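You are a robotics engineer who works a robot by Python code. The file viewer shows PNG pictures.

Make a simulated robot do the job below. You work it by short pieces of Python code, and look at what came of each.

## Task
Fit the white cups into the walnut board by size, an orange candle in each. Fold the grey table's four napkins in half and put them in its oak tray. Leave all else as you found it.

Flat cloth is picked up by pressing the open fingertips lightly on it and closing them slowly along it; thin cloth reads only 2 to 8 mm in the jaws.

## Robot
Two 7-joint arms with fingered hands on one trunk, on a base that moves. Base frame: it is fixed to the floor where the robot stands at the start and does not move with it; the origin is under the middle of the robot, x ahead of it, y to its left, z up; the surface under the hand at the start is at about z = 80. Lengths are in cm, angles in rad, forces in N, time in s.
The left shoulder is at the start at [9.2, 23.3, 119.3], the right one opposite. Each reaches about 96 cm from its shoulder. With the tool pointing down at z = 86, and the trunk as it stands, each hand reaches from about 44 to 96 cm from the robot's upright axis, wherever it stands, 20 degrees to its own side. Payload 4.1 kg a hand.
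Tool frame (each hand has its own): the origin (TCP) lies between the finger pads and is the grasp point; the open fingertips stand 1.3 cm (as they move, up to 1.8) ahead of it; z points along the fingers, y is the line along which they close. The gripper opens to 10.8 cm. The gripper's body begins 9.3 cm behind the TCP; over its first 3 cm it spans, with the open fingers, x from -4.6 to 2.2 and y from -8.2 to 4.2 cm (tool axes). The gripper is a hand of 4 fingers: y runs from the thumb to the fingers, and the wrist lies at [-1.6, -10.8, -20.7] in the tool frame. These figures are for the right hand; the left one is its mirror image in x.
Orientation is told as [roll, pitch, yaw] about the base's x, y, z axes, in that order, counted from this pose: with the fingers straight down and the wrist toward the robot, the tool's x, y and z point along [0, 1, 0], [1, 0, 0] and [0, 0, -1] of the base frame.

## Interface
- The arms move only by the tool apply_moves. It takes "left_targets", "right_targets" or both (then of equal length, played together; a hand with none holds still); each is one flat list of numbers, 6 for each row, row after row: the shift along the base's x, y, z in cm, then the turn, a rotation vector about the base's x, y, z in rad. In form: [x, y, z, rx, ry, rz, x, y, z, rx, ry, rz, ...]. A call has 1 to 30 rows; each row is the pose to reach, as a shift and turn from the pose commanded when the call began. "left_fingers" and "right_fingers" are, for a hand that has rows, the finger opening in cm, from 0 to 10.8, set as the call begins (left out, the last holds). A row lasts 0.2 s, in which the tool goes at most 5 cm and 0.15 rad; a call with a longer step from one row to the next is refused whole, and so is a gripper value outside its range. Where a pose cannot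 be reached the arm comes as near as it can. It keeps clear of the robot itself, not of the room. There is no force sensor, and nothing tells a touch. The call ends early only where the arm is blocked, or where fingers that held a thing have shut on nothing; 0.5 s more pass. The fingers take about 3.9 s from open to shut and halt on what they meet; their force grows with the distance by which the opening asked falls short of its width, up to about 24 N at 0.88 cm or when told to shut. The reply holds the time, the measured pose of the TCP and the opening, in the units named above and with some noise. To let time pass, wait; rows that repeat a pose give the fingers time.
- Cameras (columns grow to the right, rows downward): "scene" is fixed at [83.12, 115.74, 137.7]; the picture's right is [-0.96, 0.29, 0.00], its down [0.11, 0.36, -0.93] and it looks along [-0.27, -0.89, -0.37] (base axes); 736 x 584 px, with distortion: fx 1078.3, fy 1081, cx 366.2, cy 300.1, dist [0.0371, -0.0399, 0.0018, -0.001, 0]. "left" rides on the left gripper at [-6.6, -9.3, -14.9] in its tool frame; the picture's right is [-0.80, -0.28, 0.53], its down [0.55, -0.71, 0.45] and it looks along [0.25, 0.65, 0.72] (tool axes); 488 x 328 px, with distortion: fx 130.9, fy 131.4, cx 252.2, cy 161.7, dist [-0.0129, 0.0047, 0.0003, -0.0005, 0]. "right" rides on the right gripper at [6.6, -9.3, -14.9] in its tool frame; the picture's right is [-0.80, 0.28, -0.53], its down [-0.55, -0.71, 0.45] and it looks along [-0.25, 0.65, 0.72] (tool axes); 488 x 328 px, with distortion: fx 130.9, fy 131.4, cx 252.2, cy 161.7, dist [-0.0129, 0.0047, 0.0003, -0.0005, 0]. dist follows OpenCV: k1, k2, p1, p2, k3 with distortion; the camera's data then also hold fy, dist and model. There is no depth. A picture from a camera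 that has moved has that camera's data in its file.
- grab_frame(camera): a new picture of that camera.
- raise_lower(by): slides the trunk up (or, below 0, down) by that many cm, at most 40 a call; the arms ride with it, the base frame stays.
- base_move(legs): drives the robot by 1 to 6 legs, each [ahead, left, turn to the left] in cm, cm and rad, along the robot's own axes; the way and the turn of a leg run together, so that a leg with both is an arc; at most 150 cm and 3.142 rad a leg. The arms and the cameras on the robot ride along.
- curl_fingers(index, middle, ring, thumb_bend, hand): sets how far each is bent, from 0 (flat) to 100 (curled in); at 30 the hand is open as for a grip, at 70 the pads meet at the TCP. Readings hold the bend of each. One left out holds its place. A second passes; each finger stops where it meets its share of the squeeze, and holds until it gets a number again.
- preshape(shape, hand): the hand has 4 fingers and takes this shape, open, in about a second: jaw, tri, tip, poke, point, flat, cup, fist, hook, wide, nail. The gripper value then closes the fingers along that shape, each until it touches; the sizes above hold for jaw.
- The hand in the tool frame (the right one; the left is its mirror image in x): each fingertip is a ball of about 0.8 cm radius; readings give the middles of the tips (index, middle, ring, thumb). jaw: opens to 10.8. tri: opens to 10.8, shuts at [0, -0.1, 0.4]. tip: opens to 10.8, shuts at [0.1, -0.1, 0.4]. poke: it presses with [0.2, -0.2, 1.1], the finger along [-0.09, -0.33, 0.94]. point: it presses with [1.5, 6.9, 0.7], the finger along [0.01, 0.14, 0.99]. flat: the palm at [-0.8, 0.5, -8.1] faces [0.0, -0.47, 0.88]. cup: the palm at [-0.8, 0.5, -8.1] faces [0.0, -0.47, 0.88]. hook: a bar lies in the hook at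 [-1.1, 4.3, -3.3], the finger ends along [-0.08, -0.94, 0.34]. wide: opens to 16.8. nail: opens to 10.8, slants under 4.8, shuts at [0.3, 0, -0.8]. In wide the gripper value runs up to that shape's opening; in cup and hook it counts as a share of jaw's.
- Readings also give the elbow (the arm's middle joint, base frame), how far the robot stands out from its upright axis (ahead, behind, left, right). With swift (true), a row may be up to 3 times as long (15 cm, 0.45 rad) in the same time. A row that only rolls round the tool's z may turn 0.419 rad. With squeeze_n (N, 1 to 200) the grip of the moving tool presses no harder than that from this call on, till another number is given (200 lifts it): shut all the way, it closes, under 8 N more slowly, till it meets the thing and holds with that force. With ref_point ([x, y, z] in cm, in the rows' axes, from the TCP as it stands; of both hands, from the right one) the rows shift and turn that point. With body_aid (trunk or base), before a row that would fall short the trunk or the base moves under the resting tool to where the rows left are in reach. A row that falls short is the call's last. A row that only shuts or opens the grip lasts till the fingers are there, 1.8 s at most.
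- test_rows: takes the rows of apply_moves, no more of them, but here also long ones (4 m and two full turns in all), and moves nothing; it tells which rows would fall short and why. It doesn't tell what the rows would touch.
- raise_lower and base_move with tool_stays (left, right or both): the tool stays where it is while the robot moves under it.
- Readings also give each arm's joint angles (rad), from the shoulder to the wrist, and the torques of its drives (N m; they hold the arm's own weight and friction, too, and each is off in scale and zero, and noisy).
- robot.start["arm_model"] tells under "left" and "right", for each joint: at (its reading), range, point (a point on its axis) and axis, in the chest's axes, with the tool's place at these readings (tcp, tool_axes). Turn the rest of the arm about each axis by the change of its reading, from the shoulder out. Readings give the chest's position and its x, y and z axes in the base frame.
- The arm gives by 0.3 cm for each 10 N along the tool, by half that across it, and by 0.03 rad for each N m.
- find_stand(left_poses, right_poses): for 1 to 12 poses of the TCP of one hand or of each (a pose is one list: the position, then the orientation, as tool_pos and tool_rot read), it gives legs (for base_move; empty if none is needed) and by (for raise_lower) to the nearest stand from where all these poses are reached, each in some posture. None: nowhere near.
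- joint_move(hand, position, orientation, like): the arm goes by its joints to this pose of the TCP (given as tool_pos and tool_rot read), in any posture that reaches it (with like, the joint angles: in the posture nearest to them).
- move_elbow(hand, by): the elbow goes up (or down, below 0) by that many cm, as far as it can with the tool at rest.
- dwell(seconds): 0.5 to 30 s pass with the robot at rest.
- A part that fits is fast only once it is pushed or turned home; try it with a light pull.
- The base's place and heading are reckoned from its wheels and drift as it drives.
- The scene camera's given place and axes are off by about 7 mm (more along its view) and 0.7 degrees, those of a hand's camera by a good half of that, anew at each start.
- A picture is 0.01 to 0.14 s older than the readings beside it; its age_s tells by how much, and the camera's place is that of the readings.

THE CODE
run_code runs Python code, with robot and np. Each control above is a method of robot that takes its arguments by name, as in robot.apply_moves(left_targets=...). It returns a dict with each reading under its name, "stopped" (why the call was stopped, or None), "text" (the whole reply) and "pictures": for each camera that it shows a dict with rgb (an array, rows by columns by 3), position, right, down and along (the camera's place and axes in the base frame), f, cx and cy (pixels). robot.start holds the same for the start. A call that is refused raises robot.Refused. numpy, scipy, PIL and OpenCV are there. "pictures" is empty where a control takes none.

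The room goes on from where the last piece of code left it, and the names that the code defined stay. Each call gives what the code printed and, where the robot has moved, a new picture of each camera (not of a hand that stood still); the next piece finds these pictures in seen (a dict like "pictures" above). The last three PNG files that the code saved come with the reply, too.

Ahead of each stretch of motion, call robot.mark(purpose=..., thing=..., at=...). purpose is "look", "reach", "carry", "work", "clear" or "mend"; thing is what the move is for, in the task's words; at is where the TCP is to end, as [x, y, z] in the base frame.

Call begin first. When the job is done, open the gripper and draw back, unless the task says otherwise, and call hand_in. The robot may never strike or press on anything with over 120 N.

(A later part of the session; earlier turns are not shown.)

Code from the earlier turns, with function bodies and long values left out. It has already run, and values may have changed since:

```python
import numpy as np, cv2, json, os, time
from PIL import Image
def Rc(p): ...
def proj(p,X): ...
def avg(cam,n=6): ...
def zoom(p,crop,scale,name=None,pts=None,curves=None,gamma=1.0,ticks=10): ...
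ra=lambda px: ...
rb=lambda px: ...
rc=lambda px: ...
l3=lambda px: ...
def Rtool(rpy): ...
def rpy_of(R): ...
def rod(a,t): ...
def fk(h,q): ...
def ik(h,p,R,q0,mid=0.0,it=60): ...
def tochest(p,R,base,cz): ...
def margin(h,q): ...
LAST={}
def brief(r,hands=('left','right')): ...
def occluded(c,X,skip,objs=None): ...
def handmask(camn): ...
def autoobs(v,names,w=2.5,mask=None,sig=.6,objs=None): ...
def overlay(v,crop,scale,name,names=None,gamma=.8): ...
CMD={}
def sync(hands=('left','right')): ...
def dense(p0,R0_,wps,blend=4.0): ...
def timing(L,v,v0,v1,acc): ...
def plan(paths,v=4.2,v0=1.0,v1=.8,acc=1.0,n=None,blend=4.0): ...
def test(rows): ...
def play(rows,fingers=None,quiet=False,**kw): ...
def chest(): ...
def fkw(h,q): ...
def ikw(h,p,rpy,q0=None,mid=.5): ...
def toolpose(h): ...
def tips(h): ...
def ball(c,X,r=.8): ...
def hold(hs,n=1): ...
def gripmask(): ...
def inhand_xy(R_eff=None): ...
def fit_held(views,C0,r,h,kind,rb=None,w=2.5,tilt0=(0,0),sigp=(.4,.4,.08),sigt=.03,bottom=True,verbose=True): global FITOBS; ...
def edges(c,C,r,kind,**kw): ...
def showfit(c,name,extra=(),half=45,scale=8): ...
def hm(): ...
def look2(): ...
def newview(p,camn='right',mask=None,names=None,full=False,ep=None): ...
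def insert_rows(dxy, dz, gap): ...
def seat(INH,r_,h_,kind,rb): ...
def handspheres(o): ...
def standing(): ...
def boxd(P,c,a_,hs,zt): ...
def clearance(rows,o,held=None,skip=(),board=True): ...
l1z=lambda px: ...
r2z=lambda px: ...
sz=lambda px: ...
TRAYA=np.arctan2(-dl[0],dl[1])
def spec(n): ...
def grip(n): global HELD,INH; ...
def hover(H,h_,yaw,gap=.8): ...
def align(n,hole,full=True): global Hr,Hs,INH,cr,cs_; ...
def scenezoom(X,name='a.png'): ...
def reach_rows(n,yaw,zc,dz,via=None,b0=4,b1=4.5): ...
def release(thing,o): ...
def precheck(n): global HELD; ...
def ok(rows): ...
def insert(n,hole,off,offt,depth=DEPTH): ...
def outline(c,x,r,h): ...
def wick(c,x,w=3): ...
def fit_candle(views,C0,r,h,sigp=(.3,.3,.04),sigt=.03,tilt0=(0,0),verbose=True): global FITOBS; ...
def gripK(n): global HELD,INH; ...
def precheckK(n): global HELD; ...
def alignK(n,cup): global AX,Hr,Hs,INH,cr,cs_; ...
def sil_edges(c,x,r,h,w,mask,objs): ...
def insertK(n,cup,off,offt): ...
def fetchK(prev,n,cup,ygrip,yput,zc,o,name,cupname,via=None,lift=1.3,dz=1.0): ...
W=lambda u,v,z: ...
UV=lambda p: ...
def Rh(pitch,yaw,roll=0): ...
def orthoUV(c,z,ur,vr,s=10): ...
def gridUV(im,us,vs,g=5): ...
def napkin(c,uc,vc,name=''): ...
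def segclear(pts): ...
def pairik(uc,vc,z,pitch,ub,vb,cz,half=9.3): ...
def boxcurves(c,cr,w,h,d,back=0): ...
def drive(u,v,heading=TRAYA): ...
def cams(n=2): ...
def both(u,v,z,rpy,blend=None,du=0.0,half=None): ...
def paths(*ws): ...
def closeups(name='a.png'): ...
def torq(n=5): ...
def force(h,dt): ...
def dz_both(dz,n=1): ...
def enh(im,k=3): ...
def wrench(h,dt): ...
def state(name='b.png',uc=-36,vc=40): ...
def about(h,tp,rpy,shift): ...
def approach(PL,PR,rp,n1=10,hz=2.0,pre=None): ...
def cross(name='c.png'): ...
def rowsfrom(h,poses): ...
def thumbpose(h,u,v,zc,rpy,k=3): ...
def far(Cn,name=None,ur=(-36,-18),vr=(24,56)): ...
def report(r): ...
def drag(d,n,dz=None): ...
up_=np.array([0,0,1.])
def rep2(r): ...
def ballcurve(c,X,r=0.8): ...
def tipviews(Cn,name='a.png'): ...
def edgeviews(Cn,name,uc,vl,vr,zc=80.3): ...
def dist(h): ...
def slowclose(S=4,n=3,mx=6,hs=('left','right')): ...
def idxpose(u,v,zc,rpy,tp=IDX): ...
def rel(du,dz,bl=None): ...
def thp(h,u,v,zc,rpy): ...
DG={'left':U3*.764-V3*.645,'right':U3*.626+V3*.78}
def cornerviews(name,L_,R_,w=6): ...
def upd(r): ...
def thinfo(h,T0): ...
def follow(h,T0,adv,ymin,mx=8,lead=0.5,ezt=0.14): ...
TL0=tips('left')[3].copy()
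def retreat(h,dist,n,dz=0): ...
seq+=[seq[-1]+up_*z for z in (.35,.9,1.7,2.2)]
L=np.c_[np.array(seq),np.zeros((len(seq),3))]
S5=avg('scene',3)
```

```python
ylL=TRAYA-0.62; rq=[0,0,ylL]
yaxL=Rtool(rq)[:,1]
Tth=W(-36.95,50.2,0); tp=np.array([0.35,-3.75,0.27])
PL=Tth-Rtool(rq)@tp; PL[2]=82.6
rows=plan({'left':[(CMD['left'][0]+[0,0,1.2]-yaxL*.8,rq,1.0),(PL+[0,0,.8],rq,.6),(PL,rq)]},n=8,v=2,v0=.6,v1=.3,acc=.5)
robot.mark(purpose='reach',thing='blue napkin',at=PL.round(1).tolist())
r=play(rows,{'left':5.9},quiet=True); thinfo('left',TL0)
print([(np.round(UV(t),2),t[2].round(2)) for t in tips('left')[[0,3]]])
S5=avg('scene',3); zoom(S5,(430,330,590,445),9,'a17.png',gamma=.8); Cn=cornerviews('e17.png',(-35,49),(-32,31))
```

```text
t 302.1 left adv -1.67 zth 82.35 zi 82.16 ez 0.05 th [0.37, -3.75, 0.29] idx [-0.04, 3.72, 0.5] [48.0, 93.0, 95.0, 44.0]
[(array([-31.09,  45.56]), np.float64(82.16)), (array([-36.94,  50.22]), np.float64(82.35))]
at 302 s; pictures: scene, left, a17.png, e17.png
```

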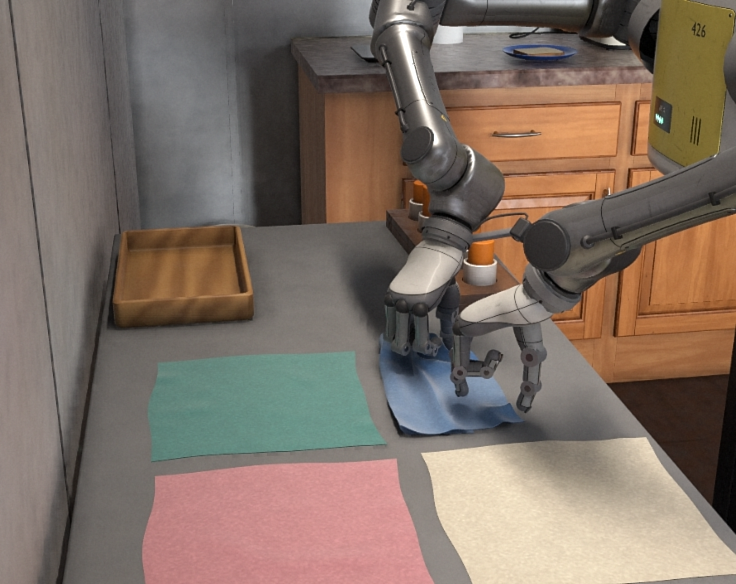

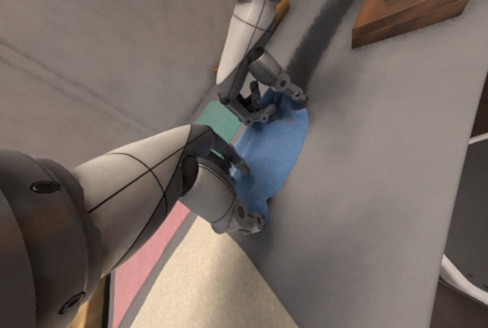

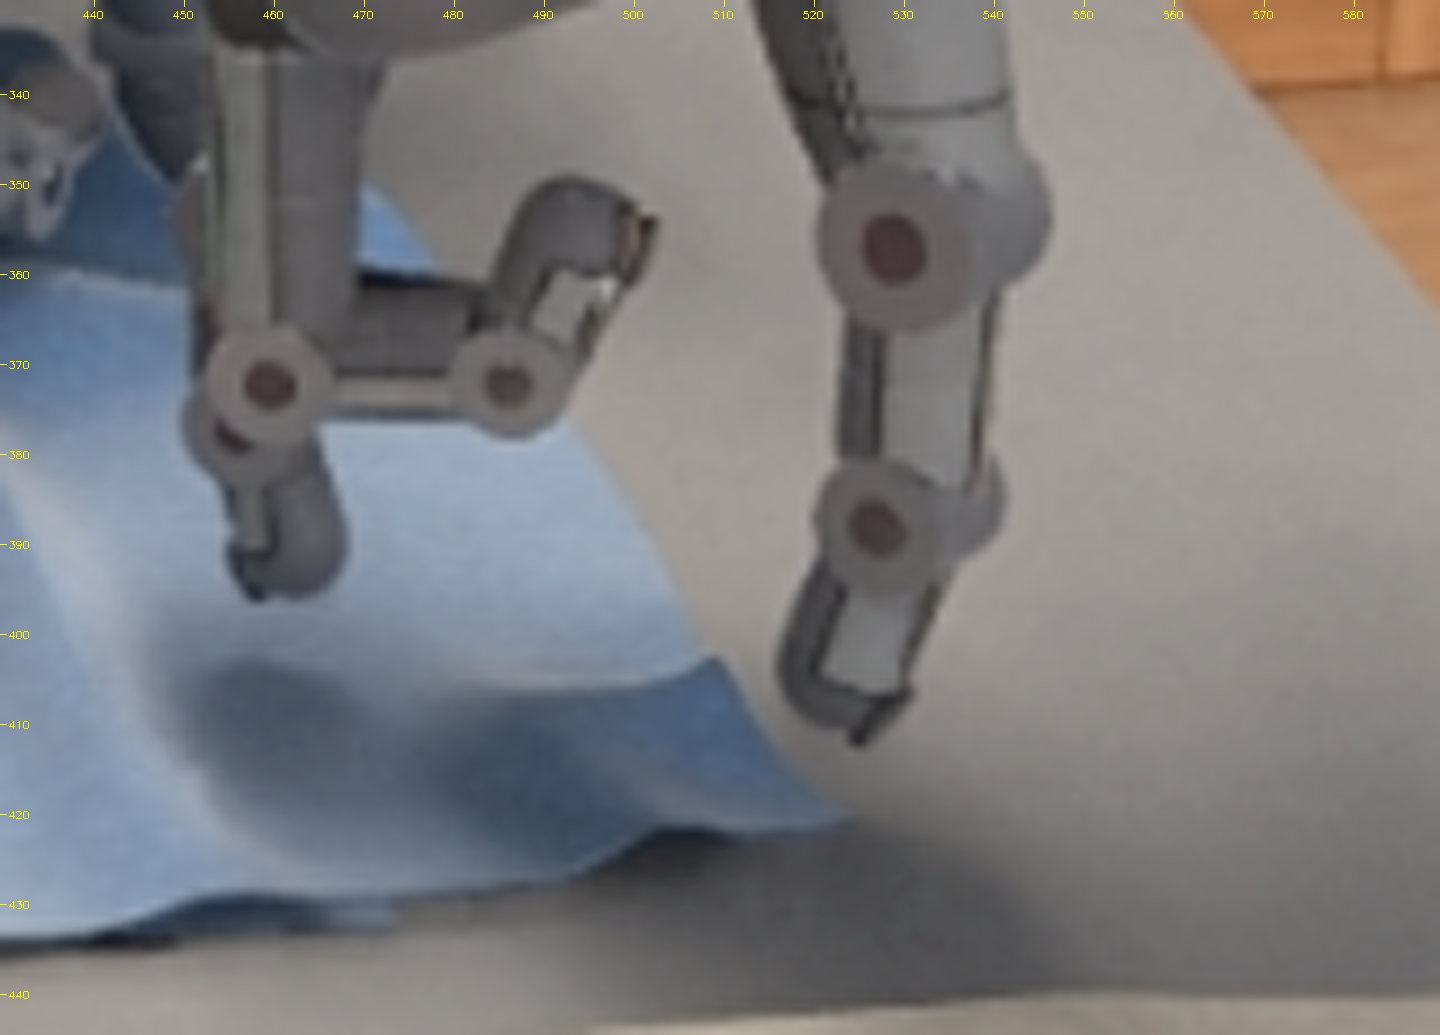

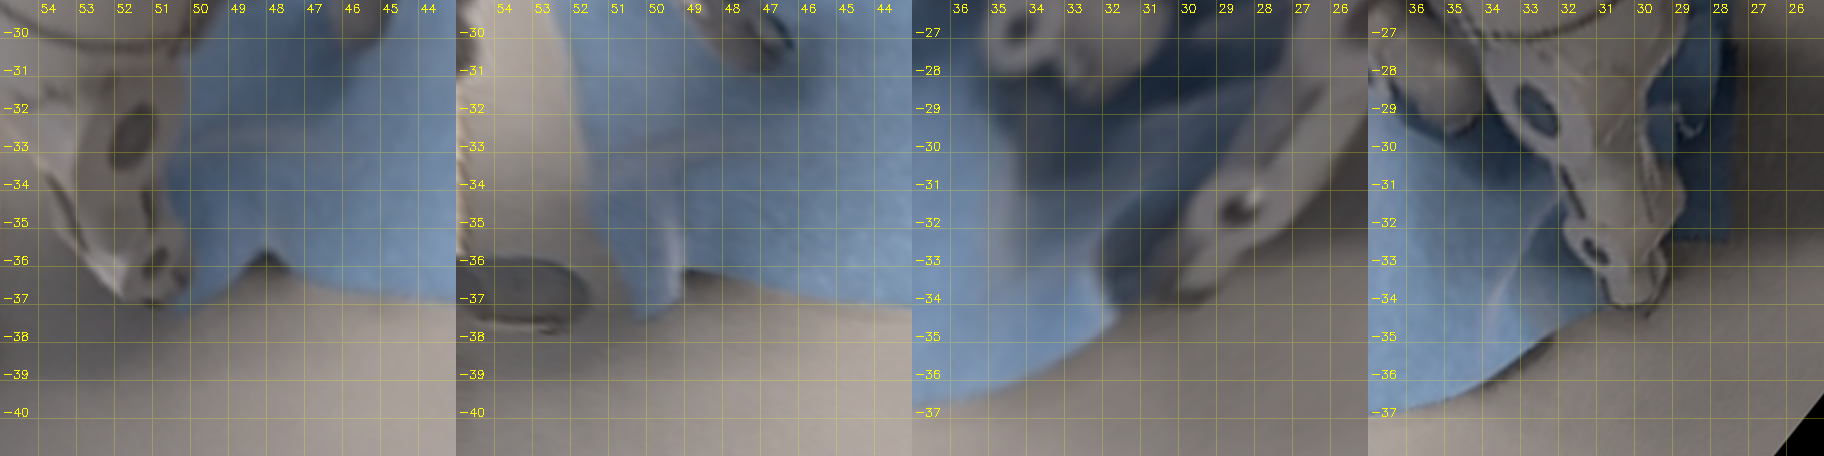

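```python
rq=[0,-0.01,TRAYA-1.1]
tp=np.array([0.3,-3.3,0.29]); PL=W(-36.5,50.55,0)-Rtool(rq)@tp; PL[2]=81.14
rows=plan({'left':[(PL+[0,0,1.5],rq)]},n=6,v=3,v0=1,v1=.6,acc=1)
t=np.repeat(rows['left'][-1:],4,0); t[:,2]-=1.5*np.array([.35,.7,.92,1]); rows['left']=np.r_[rows['left'],t]; ok(rows)
robot.mark(purpose='reach',thing='blue napkin',at=PL.round(1).tolist())
r=play(rows,{'left':5.0},quiet=True); thinfo('left',TL0); print([(np.round(UV(t),2),t[2].round(2)) for t in tips('left')[[0,3]]])
r=slowclose(6.5,n=2,mx=4,hs=('left',))
S5=avg('scene',3); zoom(S5,(430,330,590,445),9,'a18.png',gamma=.8); Cn=cornerviews('e18.png',(-35,49),(-32,31)); cross('c18.png')
```

```text
11 rows: every row is in reach
  t 305.1 left adv -1.61 zth 81.03 zi 80.99 ez 0.20 th [0.28, -3.4, 0.28] idx [-0.01, 3.14, 0.38] [51.0, 93.0, 95.0, 51.0]
[(array([-33.87,  44.61]), np.float64(80.99)), (array([-36.56,  50.57]), np.float64(81.03))]
t 309.9 None
   left ez 0.10 open 1.3 idx [-0.08, 1.98, 0.31] th [-0.35, 0.16, 0.14] z 80.95 81.10 d 1.85 F [-7.9 -0.1 -5.7]
   right ez 0.08 open 4.27 idx [0.42, -1.69, -2.48] th [-0.81, -6.73, -0.05] z 83.37 80.86 d 5.73 F [-2.8  0.2  2.6]
at 310 s; pictures: scene, left, a18.png, e18.png, c18.png
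```

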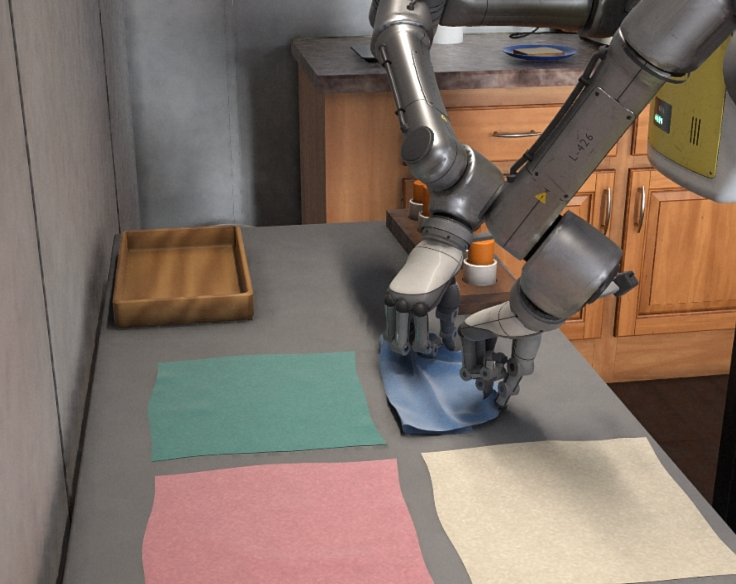

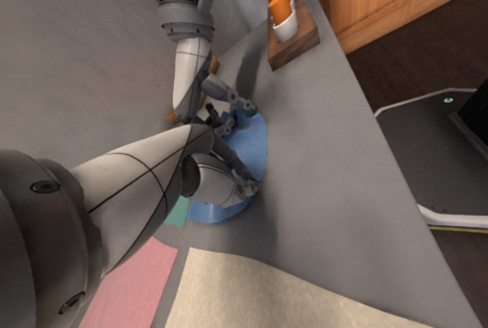

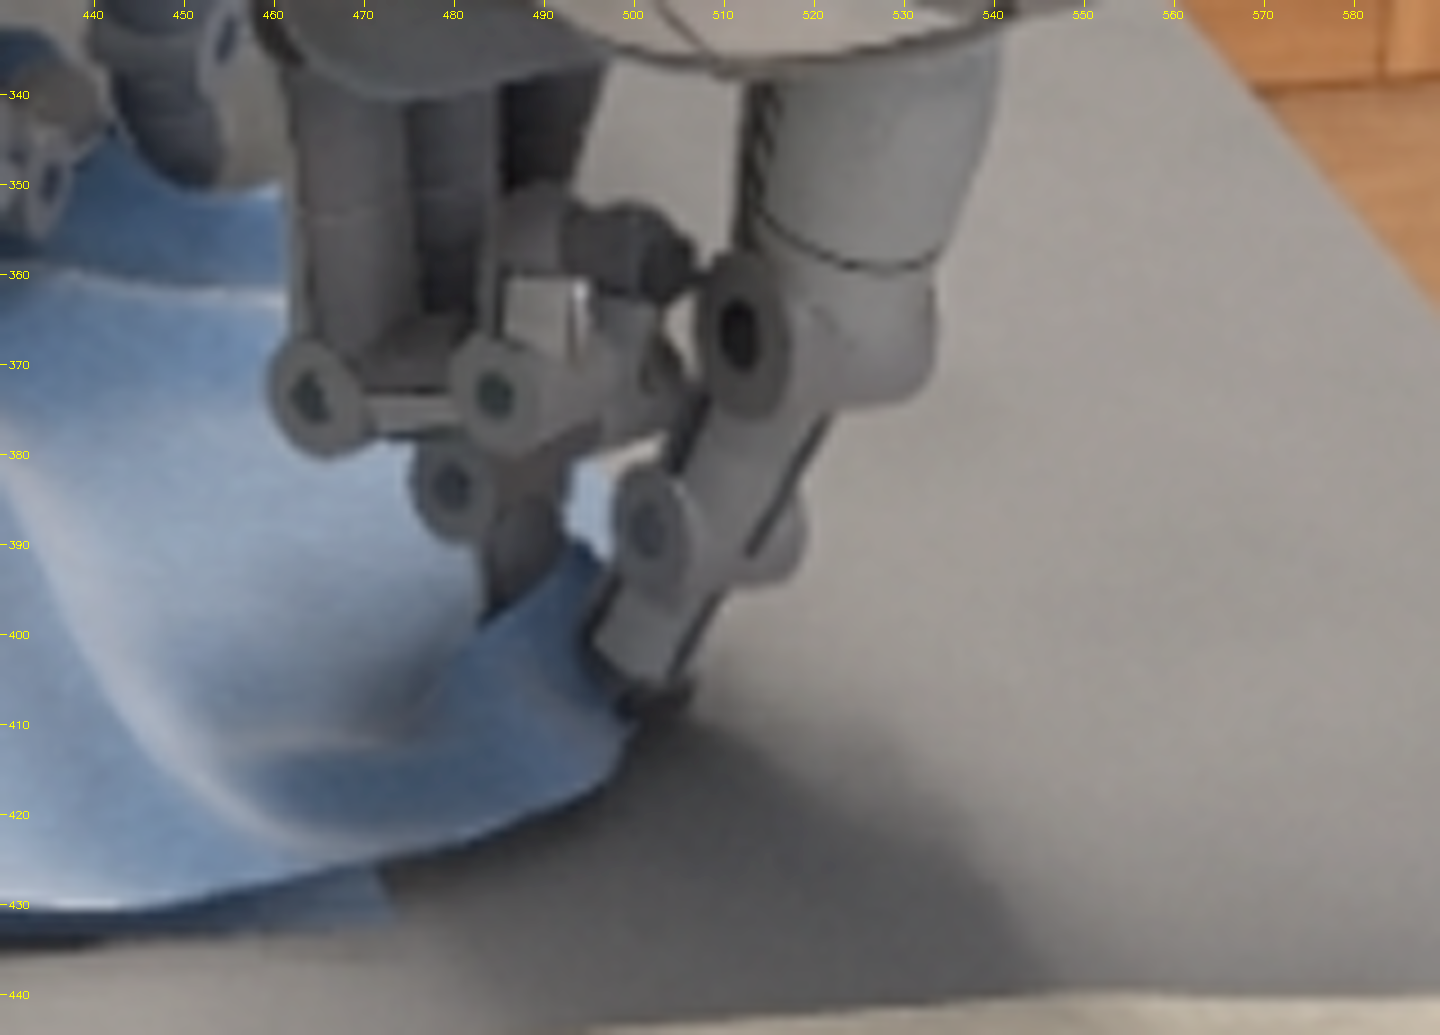

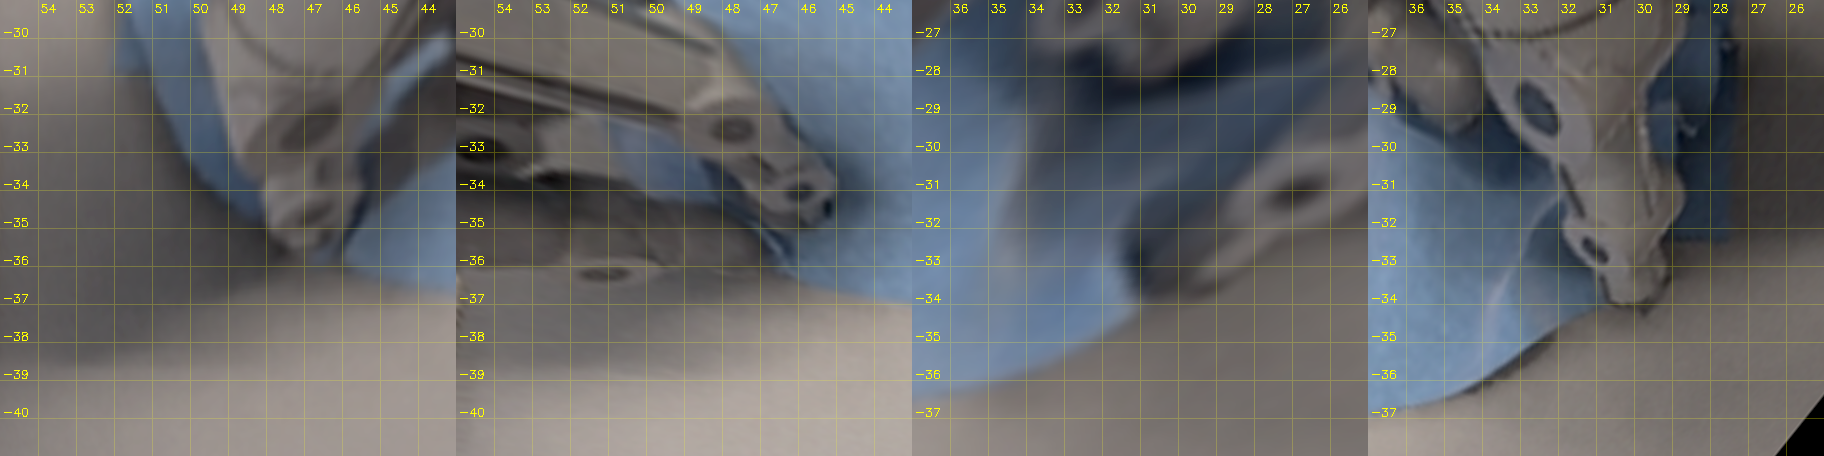

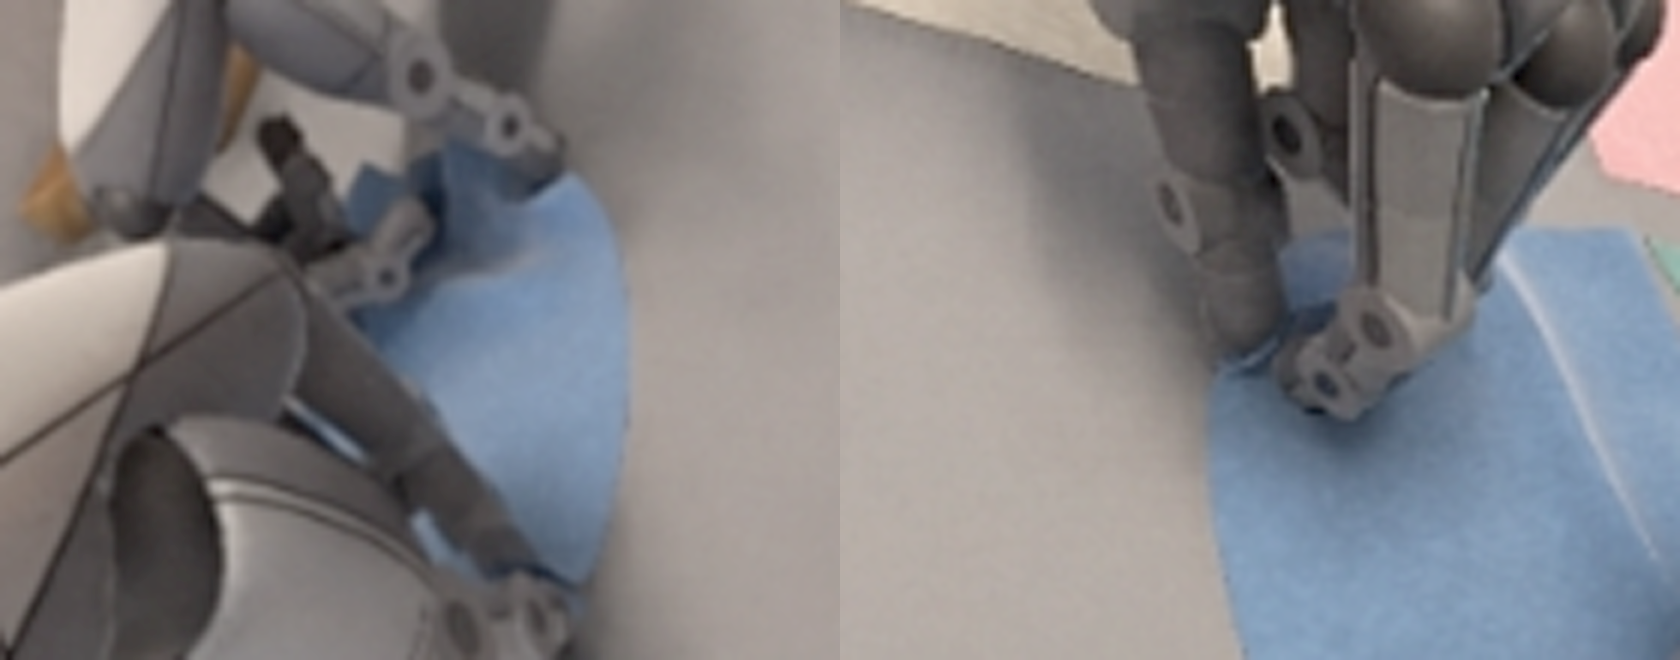

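```python
TR0=tips('right')[3].copy()
seq=[DG['right']*x-up_*.08 for x in (.15,.3,.45,.6)]
seq+=[seq[-1]+up_*z for z in (.35,1.0,1.9,2.6)]
R1=np.c_[np.array(seq),np.zeros((len(seq),3))]
robot.mark(purpose='reach',thing='blue napkin',at=W(-33,31,83).round(1).tolist())
r=play({'right':R1},quiet=True)
rq=[0,0,TRAYA+0.8]; tp=np.array([-0.25,-2.85,0.3]); PR=W(-34.7,29.0,0)-Rtool(rq)@tp; PR[2]=83.4
rows=plan({'right':[(PR,rq)]},n=8,v=2,v0=.6,v1=.3,acc=.5); rows['right'][:,2]+=np.array([.3,.6,.7,.7,.6,.4,.2,0])
r=play(rows,{'right':4.2},quiet=True); thinfo('right',TR0); print([(np.round(UV(t),2),t[2].round(2)) for t in tips('right')[[0,3]]])
S5=avg('scene',3); zoom(S5,(370,300,530,415),9,'a19.png',gamma=.8); Cn=cornerviews('e19.png',(-35,49),(-32,31))
u=proj(Cn['left'],W(-33,30.5,81)).astype(int); u2=proj(Cn['right'],W(-33,30.5,81)).astype(int)
Image.fromarray(np.concatenate([zoom(Cn['left'],(u[0]-35,u[1]-35,u[0]+35,u[1]+35),12,None,gamma=.7),zoom(Cn['right'],(u2[0]-35,u2[1]-35,u2[0]+35,u2[1]+35),12,None,gamma=.7)],1)).save('c19.png')
```

```text
t 314.1 right adv -1.84 zth 83.18 zi 82.98 ez 0.02 th [-0.25, -2.91, 0.25] idx [-0.05, 2.84, 0.43] [54.0, 93.0, 95.0, 53.0]
[(array([-30.89,  33.16]), np.float64(82.98)), (array([-34.75,  28.9 ]), np.float64(83.18))]
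at 314 s; pictures: scene, right, a19.png, e19.png, c19.png
```

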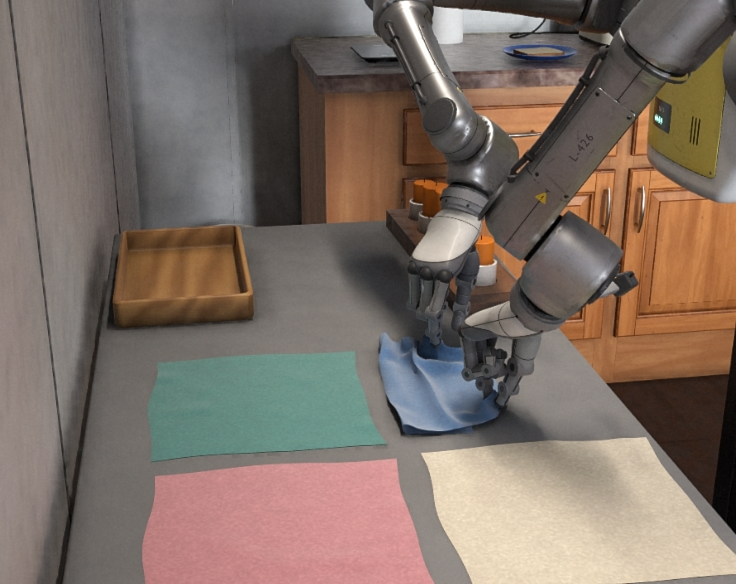

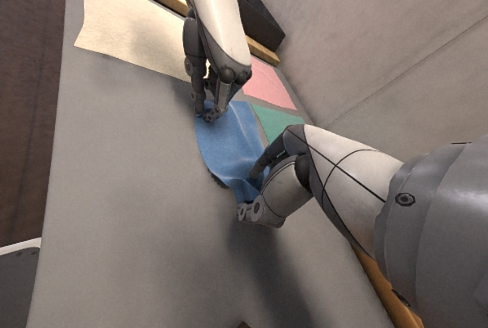

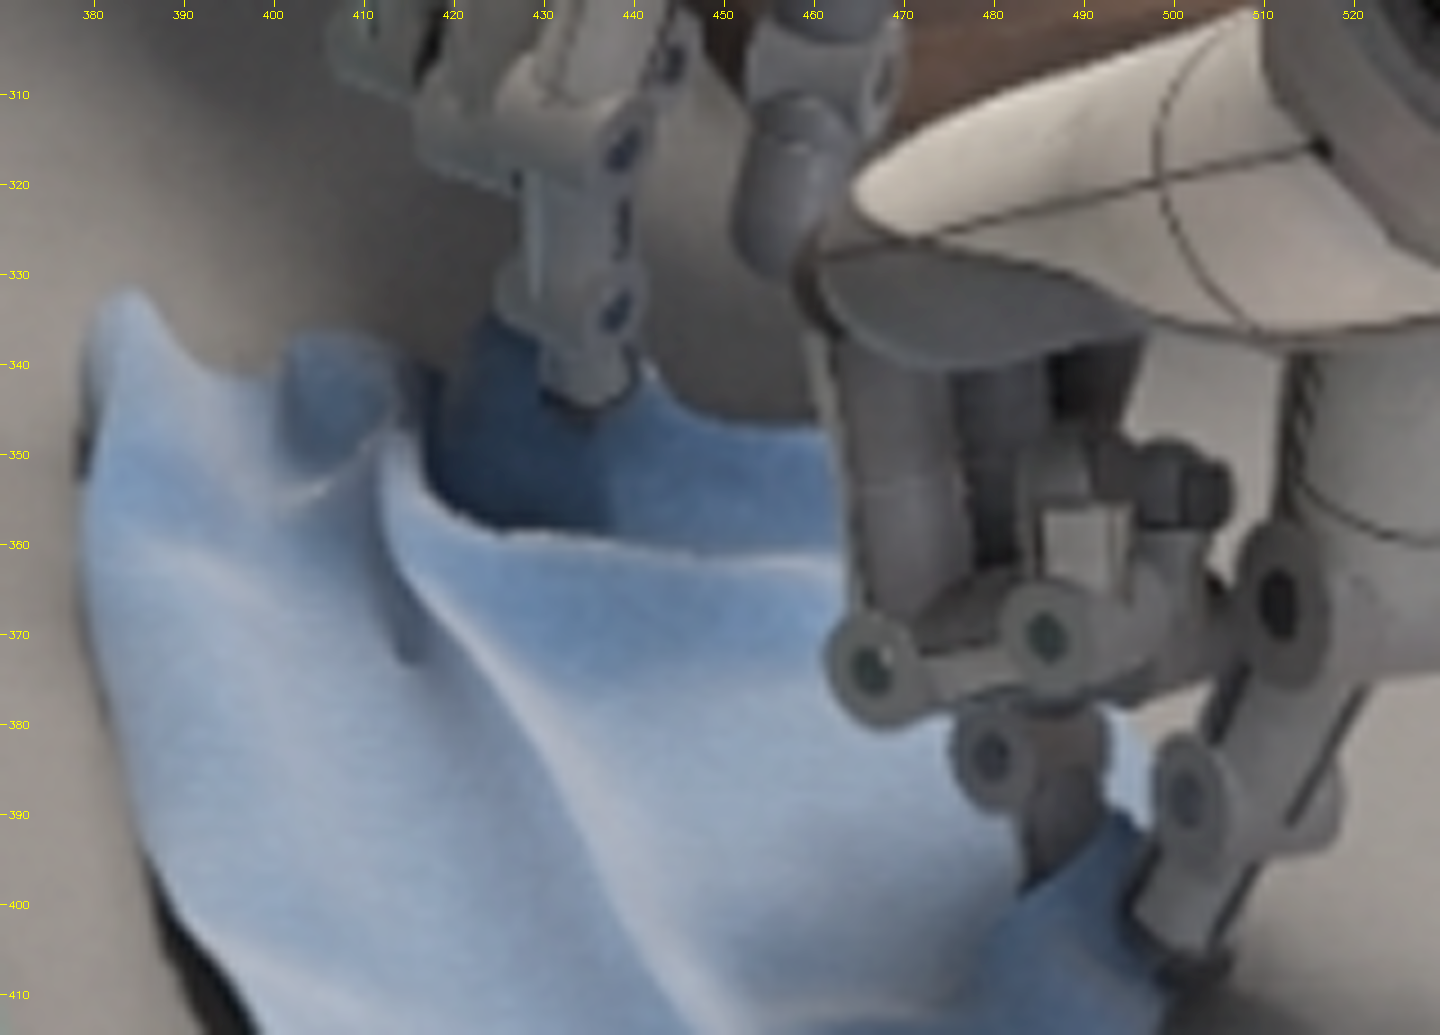

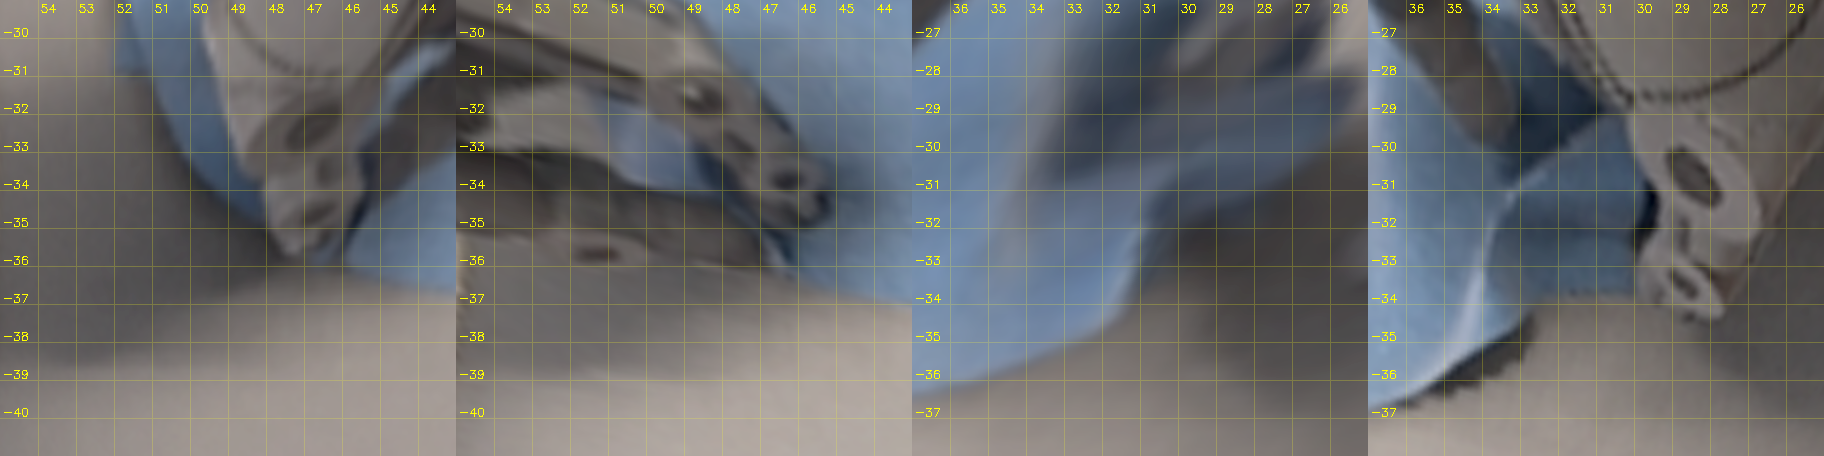

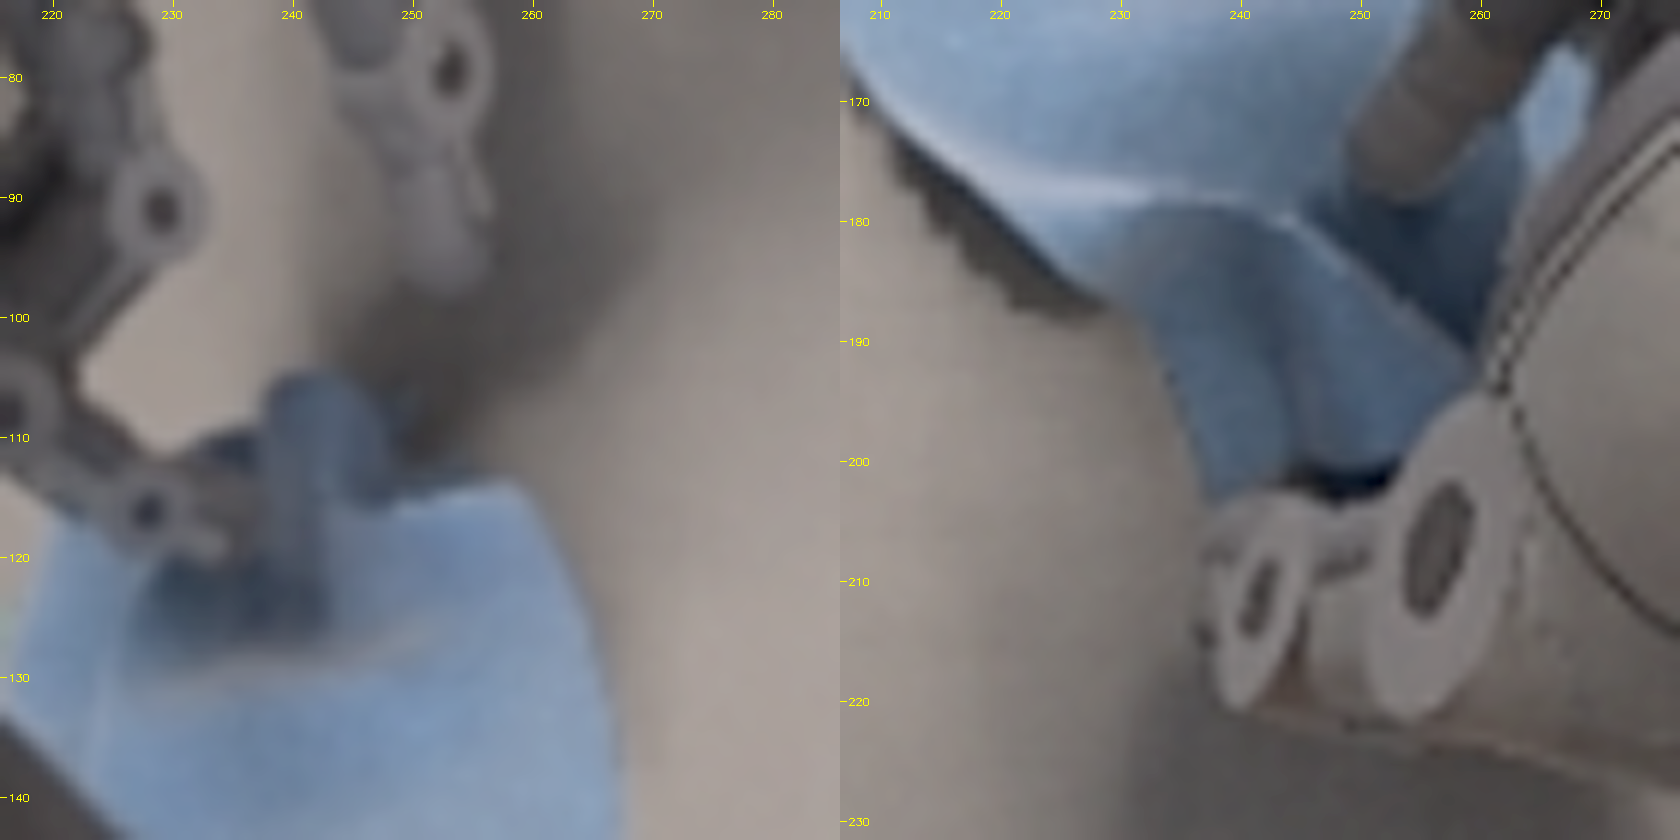

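```python
rq=[0,-0.03,TRAYA+0.85]; tp=np.array(LAST['right_fingertips'][3]); PR=W(-33.9,29.95,0)-Rtool(rq)@tp; PR[2]=81.33
p0,R0_=CMD['right']; q0=np.array(rpy_of(R0_))
rows={'right':rowsfrom('right',[(np.r_[(p0+(PR-p0)*f)[:2],p0[2]+(PR[2]-p0[2])*g],q0+(np.array(rq)-q0)*f) for f,g in zip((.4,.85,1,1,1,1),(0,.08,.3,.62,.88,1))])}
robot.mark(purpose='reach',thing='blue napkin',at=PR.round(1).tolist())
r=play(rows,quiet=True); thinfo('right',TR0)
r=slowclose(6.5,n=2,mx=3,hs=('right',))
S5=avg('scene',3); zoom(S5,(370,300,530,415),9,'a20.png',gamma=.8); Cn=cams(3)
u=proj(Cn['left'],W(-33,30.5,81)).astype(int); u2=proj(Cn['right'],W(-33,30.5,81)).astype(int)
Image.fromarray(np.concatenate([zoom(Cn['left'],(u[0]-35,u[1]-35,u[0]+35,u[1]+35),12,None,gamma=.7),zoom(Cn['right'],(u2[0]-35,u2[1]-35,u2[0]+35,u2[1]+35),12,None,gamma=.7)],1)).save('c20.png')
```

```text
t 315.9 right adv -0.50 zth 81.03 zi 80.98 ez 0.02 th [-0.25, -2.91, 0.25] idx [0.03, 2.89, 0.44] [54.0, 93.0, 95.0, 53.0]
t 319.0 None
   left ez 0.10 open 1.32 idx [-0.08, 1.98, 0.31] th [-0.35, 0.16, 0.14] z 80.95 81.10 d 1.85 F [-8.4  0.1 -6.6]
   right ez 0.16 open 0.0 idx [0.23, 0.19, 0.39] th [-0.03, -1.28, 0.46] z 81.11 81.00 d 1.49 F [-0.6 -0.3  6.5]
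at 319 s; pictures: scene, right, a20.png, c20.png
```

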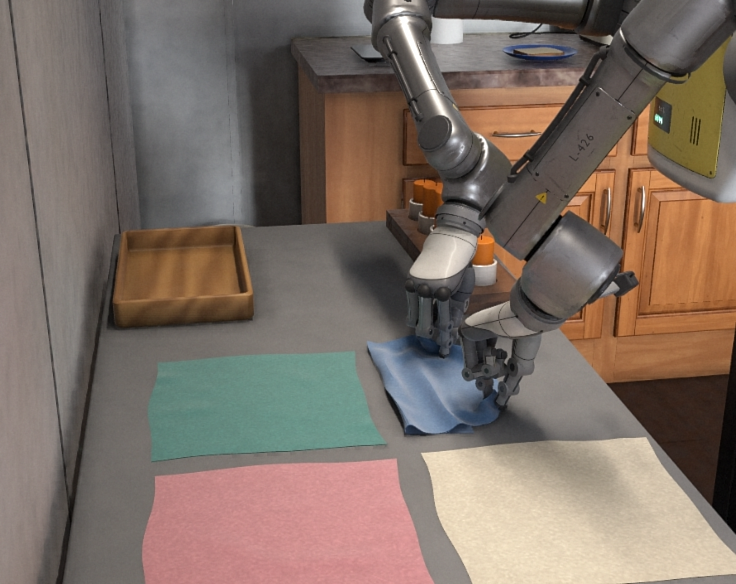

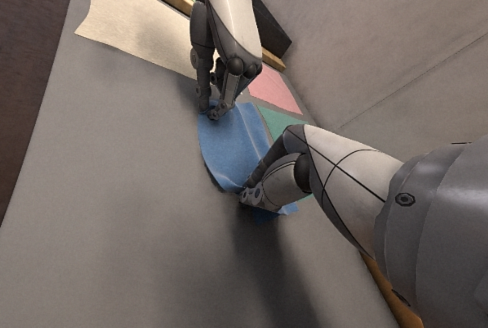

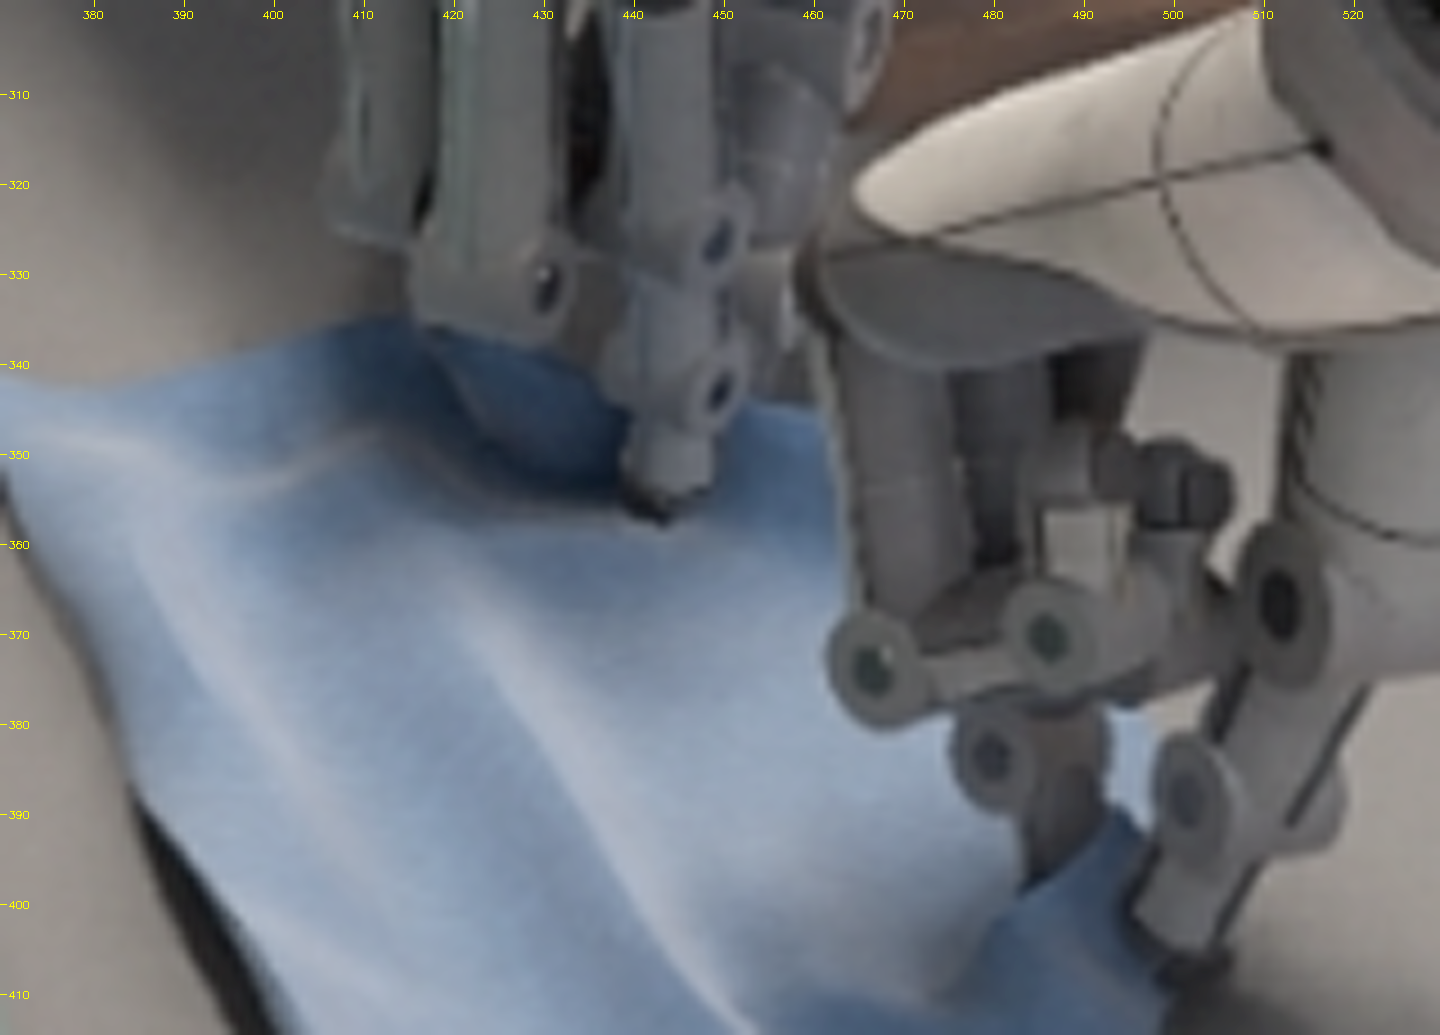

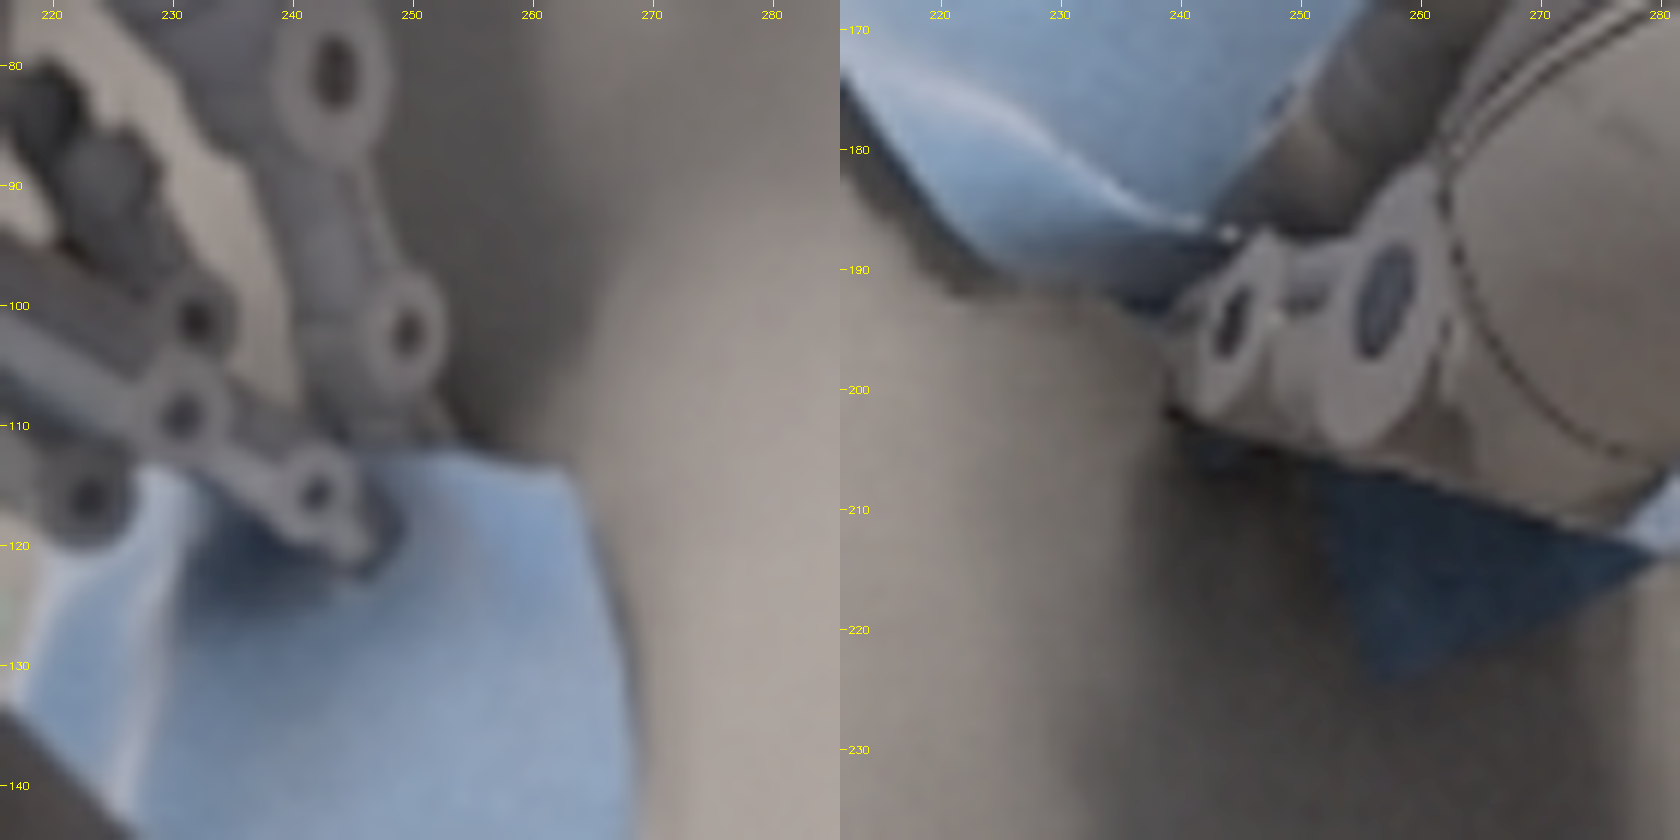

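```python
def pinchpt(h): f=np.array(LAST[h+'_fingertips']); return (f[0]+f[3])/2
PP={h:pinchpt(h) for h in ('left','right')}
def ppose(h,u,v,z,rpy): return W(u,v,z)-Rtool(rpy)@PP[h]
for h in PP: X=CMD[h][0]+CMD[h][1]@PP[h]; print(h,np.round(UV(X),2),X[2].round(2),LAST[h+'_joint angles'],LAST[h+'_elbow'])
qL=[0,0,TRAYA-0.6]; qR=[0,0,TRAYA+0.6]
ps={'left':[(CMD['left'][0]+[0,0,3],rpy_of(CMD['left'][1]),2),(ppose('left',-33,48.8,95,qL),qL)],'right':[(CMD['right'][0]+[0,0,3],rpy_of(CMD['right'][1]),2),(ppose('right',-33,29.8,95,qR),qR)]}
rows=plan(ps,v=3.0,v0=.3,v1=.8,acc=.5); ok(rows)
robot.mark(purpose='work',thing='blue napkin',at=ps['right'][-1][0].round(1).tolist())
r=play(rows,{'left':0,'right':0},quiet=True,squeeze_n=10); rep2(r)
S5=avg('scene',3); zoom(S5,(340,170,625,445),4,'a21.png',gamma=.9)
```

```text
left [-34.98  46.42] 80.93 [1.88, 1.272, -2.548, 2.049, -2.789, -0.14, -2.049] [25.3, 34.2, 132.6]
right [-32.6   31.96] 80.89 [1.695, 0.333, -1.777, 1.74, -2.29, 0.724, -1.794] [31.9, -38.5, 122.2]
11 rows: left hand would fall short: row 3, 4, 5, 6, 7, 8, 9, 10, 11 (row 3: joint 3, 5 at its end (1 is at the shoulder); short by 1.6 cm and 0.017 rad; another posture of the arm reaches the last pose; with body_aid the robot looks for a place from which the rows are in reach)
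Traceback (most recent call last):
  File "code111", line 7, in <module>
    rows=plan(ps,v=3.0,v0=.3,v1=.8,acc=.5); ok(rows)
                                            ~~^^^^^^
  File "code26", line 10, in ok
    assert 'every row is in reach' in test(rows)['text']
           ^^^^^^^^^^^^^^^^^^^^^^^^^^^^^^^^^^^^^^^^^^^^^
AssertionError
at 319 s; pictures: scene
```

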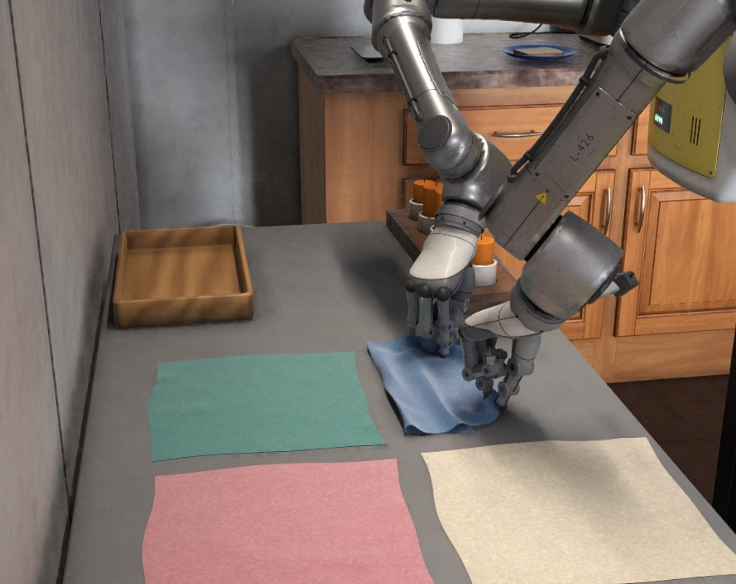

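```python
print([ (j['range']) for j in robot.start['arm_model']['left']['joints']] if 'joints' in robot.start['arm_model']['left'] else robot.start['arm_model']['left'])
print(LAST['trunk travel left (down, up)'])
def trial(wl,wr=None,**k):
    ps={'left':wl}
    if wr: ps['right']=wr
    rows=plan(ps,v=3.0,v0=.4,v1=.8,acc=.5); r=robot.test_rows(**{h+'_targets':x.ravel().round(4).tolist() for h,x in rows.items()}); print(len(rows['left']),r['text'][:230].replace('\n',' ')); return rows
for yl,pt in ((-.6,0),(-.3,0),(-.3,-.3),(0,-.2)):
    qa=[0,pt*.3,TRAYA-0.75]; qb=[0,pt,TRAYA+yl]
    trial([(ppose('left',-34.6,47,83.0,qa),qa,2),(ppose('left',-33,48.8,95,qb),qb)])
```

```text
{'at': [1.54025, 0.67038, -1.16204, 1.54392, -2.09492, 1.44286, -1.94831], 'range': [[-1.15192, 2.96706], [-0.40143, 2.56563], [-2.56563, 2.56563], [0.03491, 2.51327], [-2.86234, 2.86234], [-2.00713, 2.00713], [-3.00197, 3.00197]], 'point': [[6.58, 16.74, 0.03], [8.75, 23.48, 2.04], [19.44, 27.55, 2.99], [45.49, 34.11, 5.58], [52.3, 25.57, 7.12], [55.76, 2.48, 6.18], [59.1, 2.47, 1.81]], 'axis': [[0.0011, -0.9558, -0.2941], [0.0271, -0.2939, 0.9554], [-0.9315, -0.3544, -0.0826], [0.1193, -0.0831, -0.9894], [-0.3687, 0.9215, -0.1219], [0.7384, 0.37, 0.5639], [-0.6071, 0.0006, 0.7946]], 'slides': [False, False, False, False, False, False, False], 'tcp': [66.72, 0.84, -14.44], 'tool_axes': [[-0.0008, 1.0, -0.0014], [1.0, 0.0008, 0.0067], [0.0067, -0.0014, -1.0]], 'ax': array([[ 0.00109997, -0.95577627, -0.2940927 ],
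       [ 0.02710134, -0.29391458,  0.9554474 ],
       [-0.93144674, -0.35437974, -0.08259528],
       [ 0.11929699, -0.0830979 , -0.98937504],
       [-0.36870709,  0.92151772, -0.12190234],
       [ 0.73835652,  0.36997821,  0.5638668 ],
       [-0.60711216,  0.00060001,  0.79461592]]), 'pt': array([[ 6.58, 16.74,  0.03],
       [ 8.75, 23.48,  2.04],
       [19.44, 27.55,  2.99],
       [45.49, 34.11,  5.58],
       [52.3 , 25.57,  7.12],
       [55.76,  2.48,  6.18],
       [59.1 ,  2.47,  1.81]]), 'rg': array([[-1.15192,  2.96706],
       [-0.40143,  2.56563],
       [-2.56563,  2.56563],
       [ 0.03491,  2.51327],
       [-2.86234,  2.86234],
       [-2.00713,  2.00713],
       [-3.00197,  3.00197]]), 'R': array([[-0.00079529,  0.99997724,  0.0067004 ],
       [ 0.9999987 ,  0.00080467, -0.00139729],
       [-0.00140265,  0.00669928, -0.99997658]])}
[-67.2, 26.8]
12 left hand would fall short: row 7, 8, 9, 10, 11, 12 (row 7: joint 3 at its end (1 is at the shoulder); short by 1.2 cm and 0.017 rad; another posture of the arm reaches the last pose; with body_aid the robot looks for a place from
13 every row is in reach left fingertips at the last pose, as now bent (base frame): [[39.9, 13.3, 94.9], [38.2, 15.1, 101.5], [38.7, 16.8, 102.3], [38.3, 13.8, 95.1]]
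14 every row is in reach left fingertips at the last pose, as now bent (base frame): [[39.9, 13.3, 95.2], [36.5, 15.9, 100.8], [36.8, 17.7, 101.5], [38.3, 13.8, 94.9]]
17 every row is in reach left fingertips at the last pose, as now bent (base frame): [[39.9, 13.5, 95.1], [36.5, 14.9, 101.1], [36.4, 16.8, 101.9], [38.2, 13.5, 95.0]]
at 319 s; pictures: scene
```

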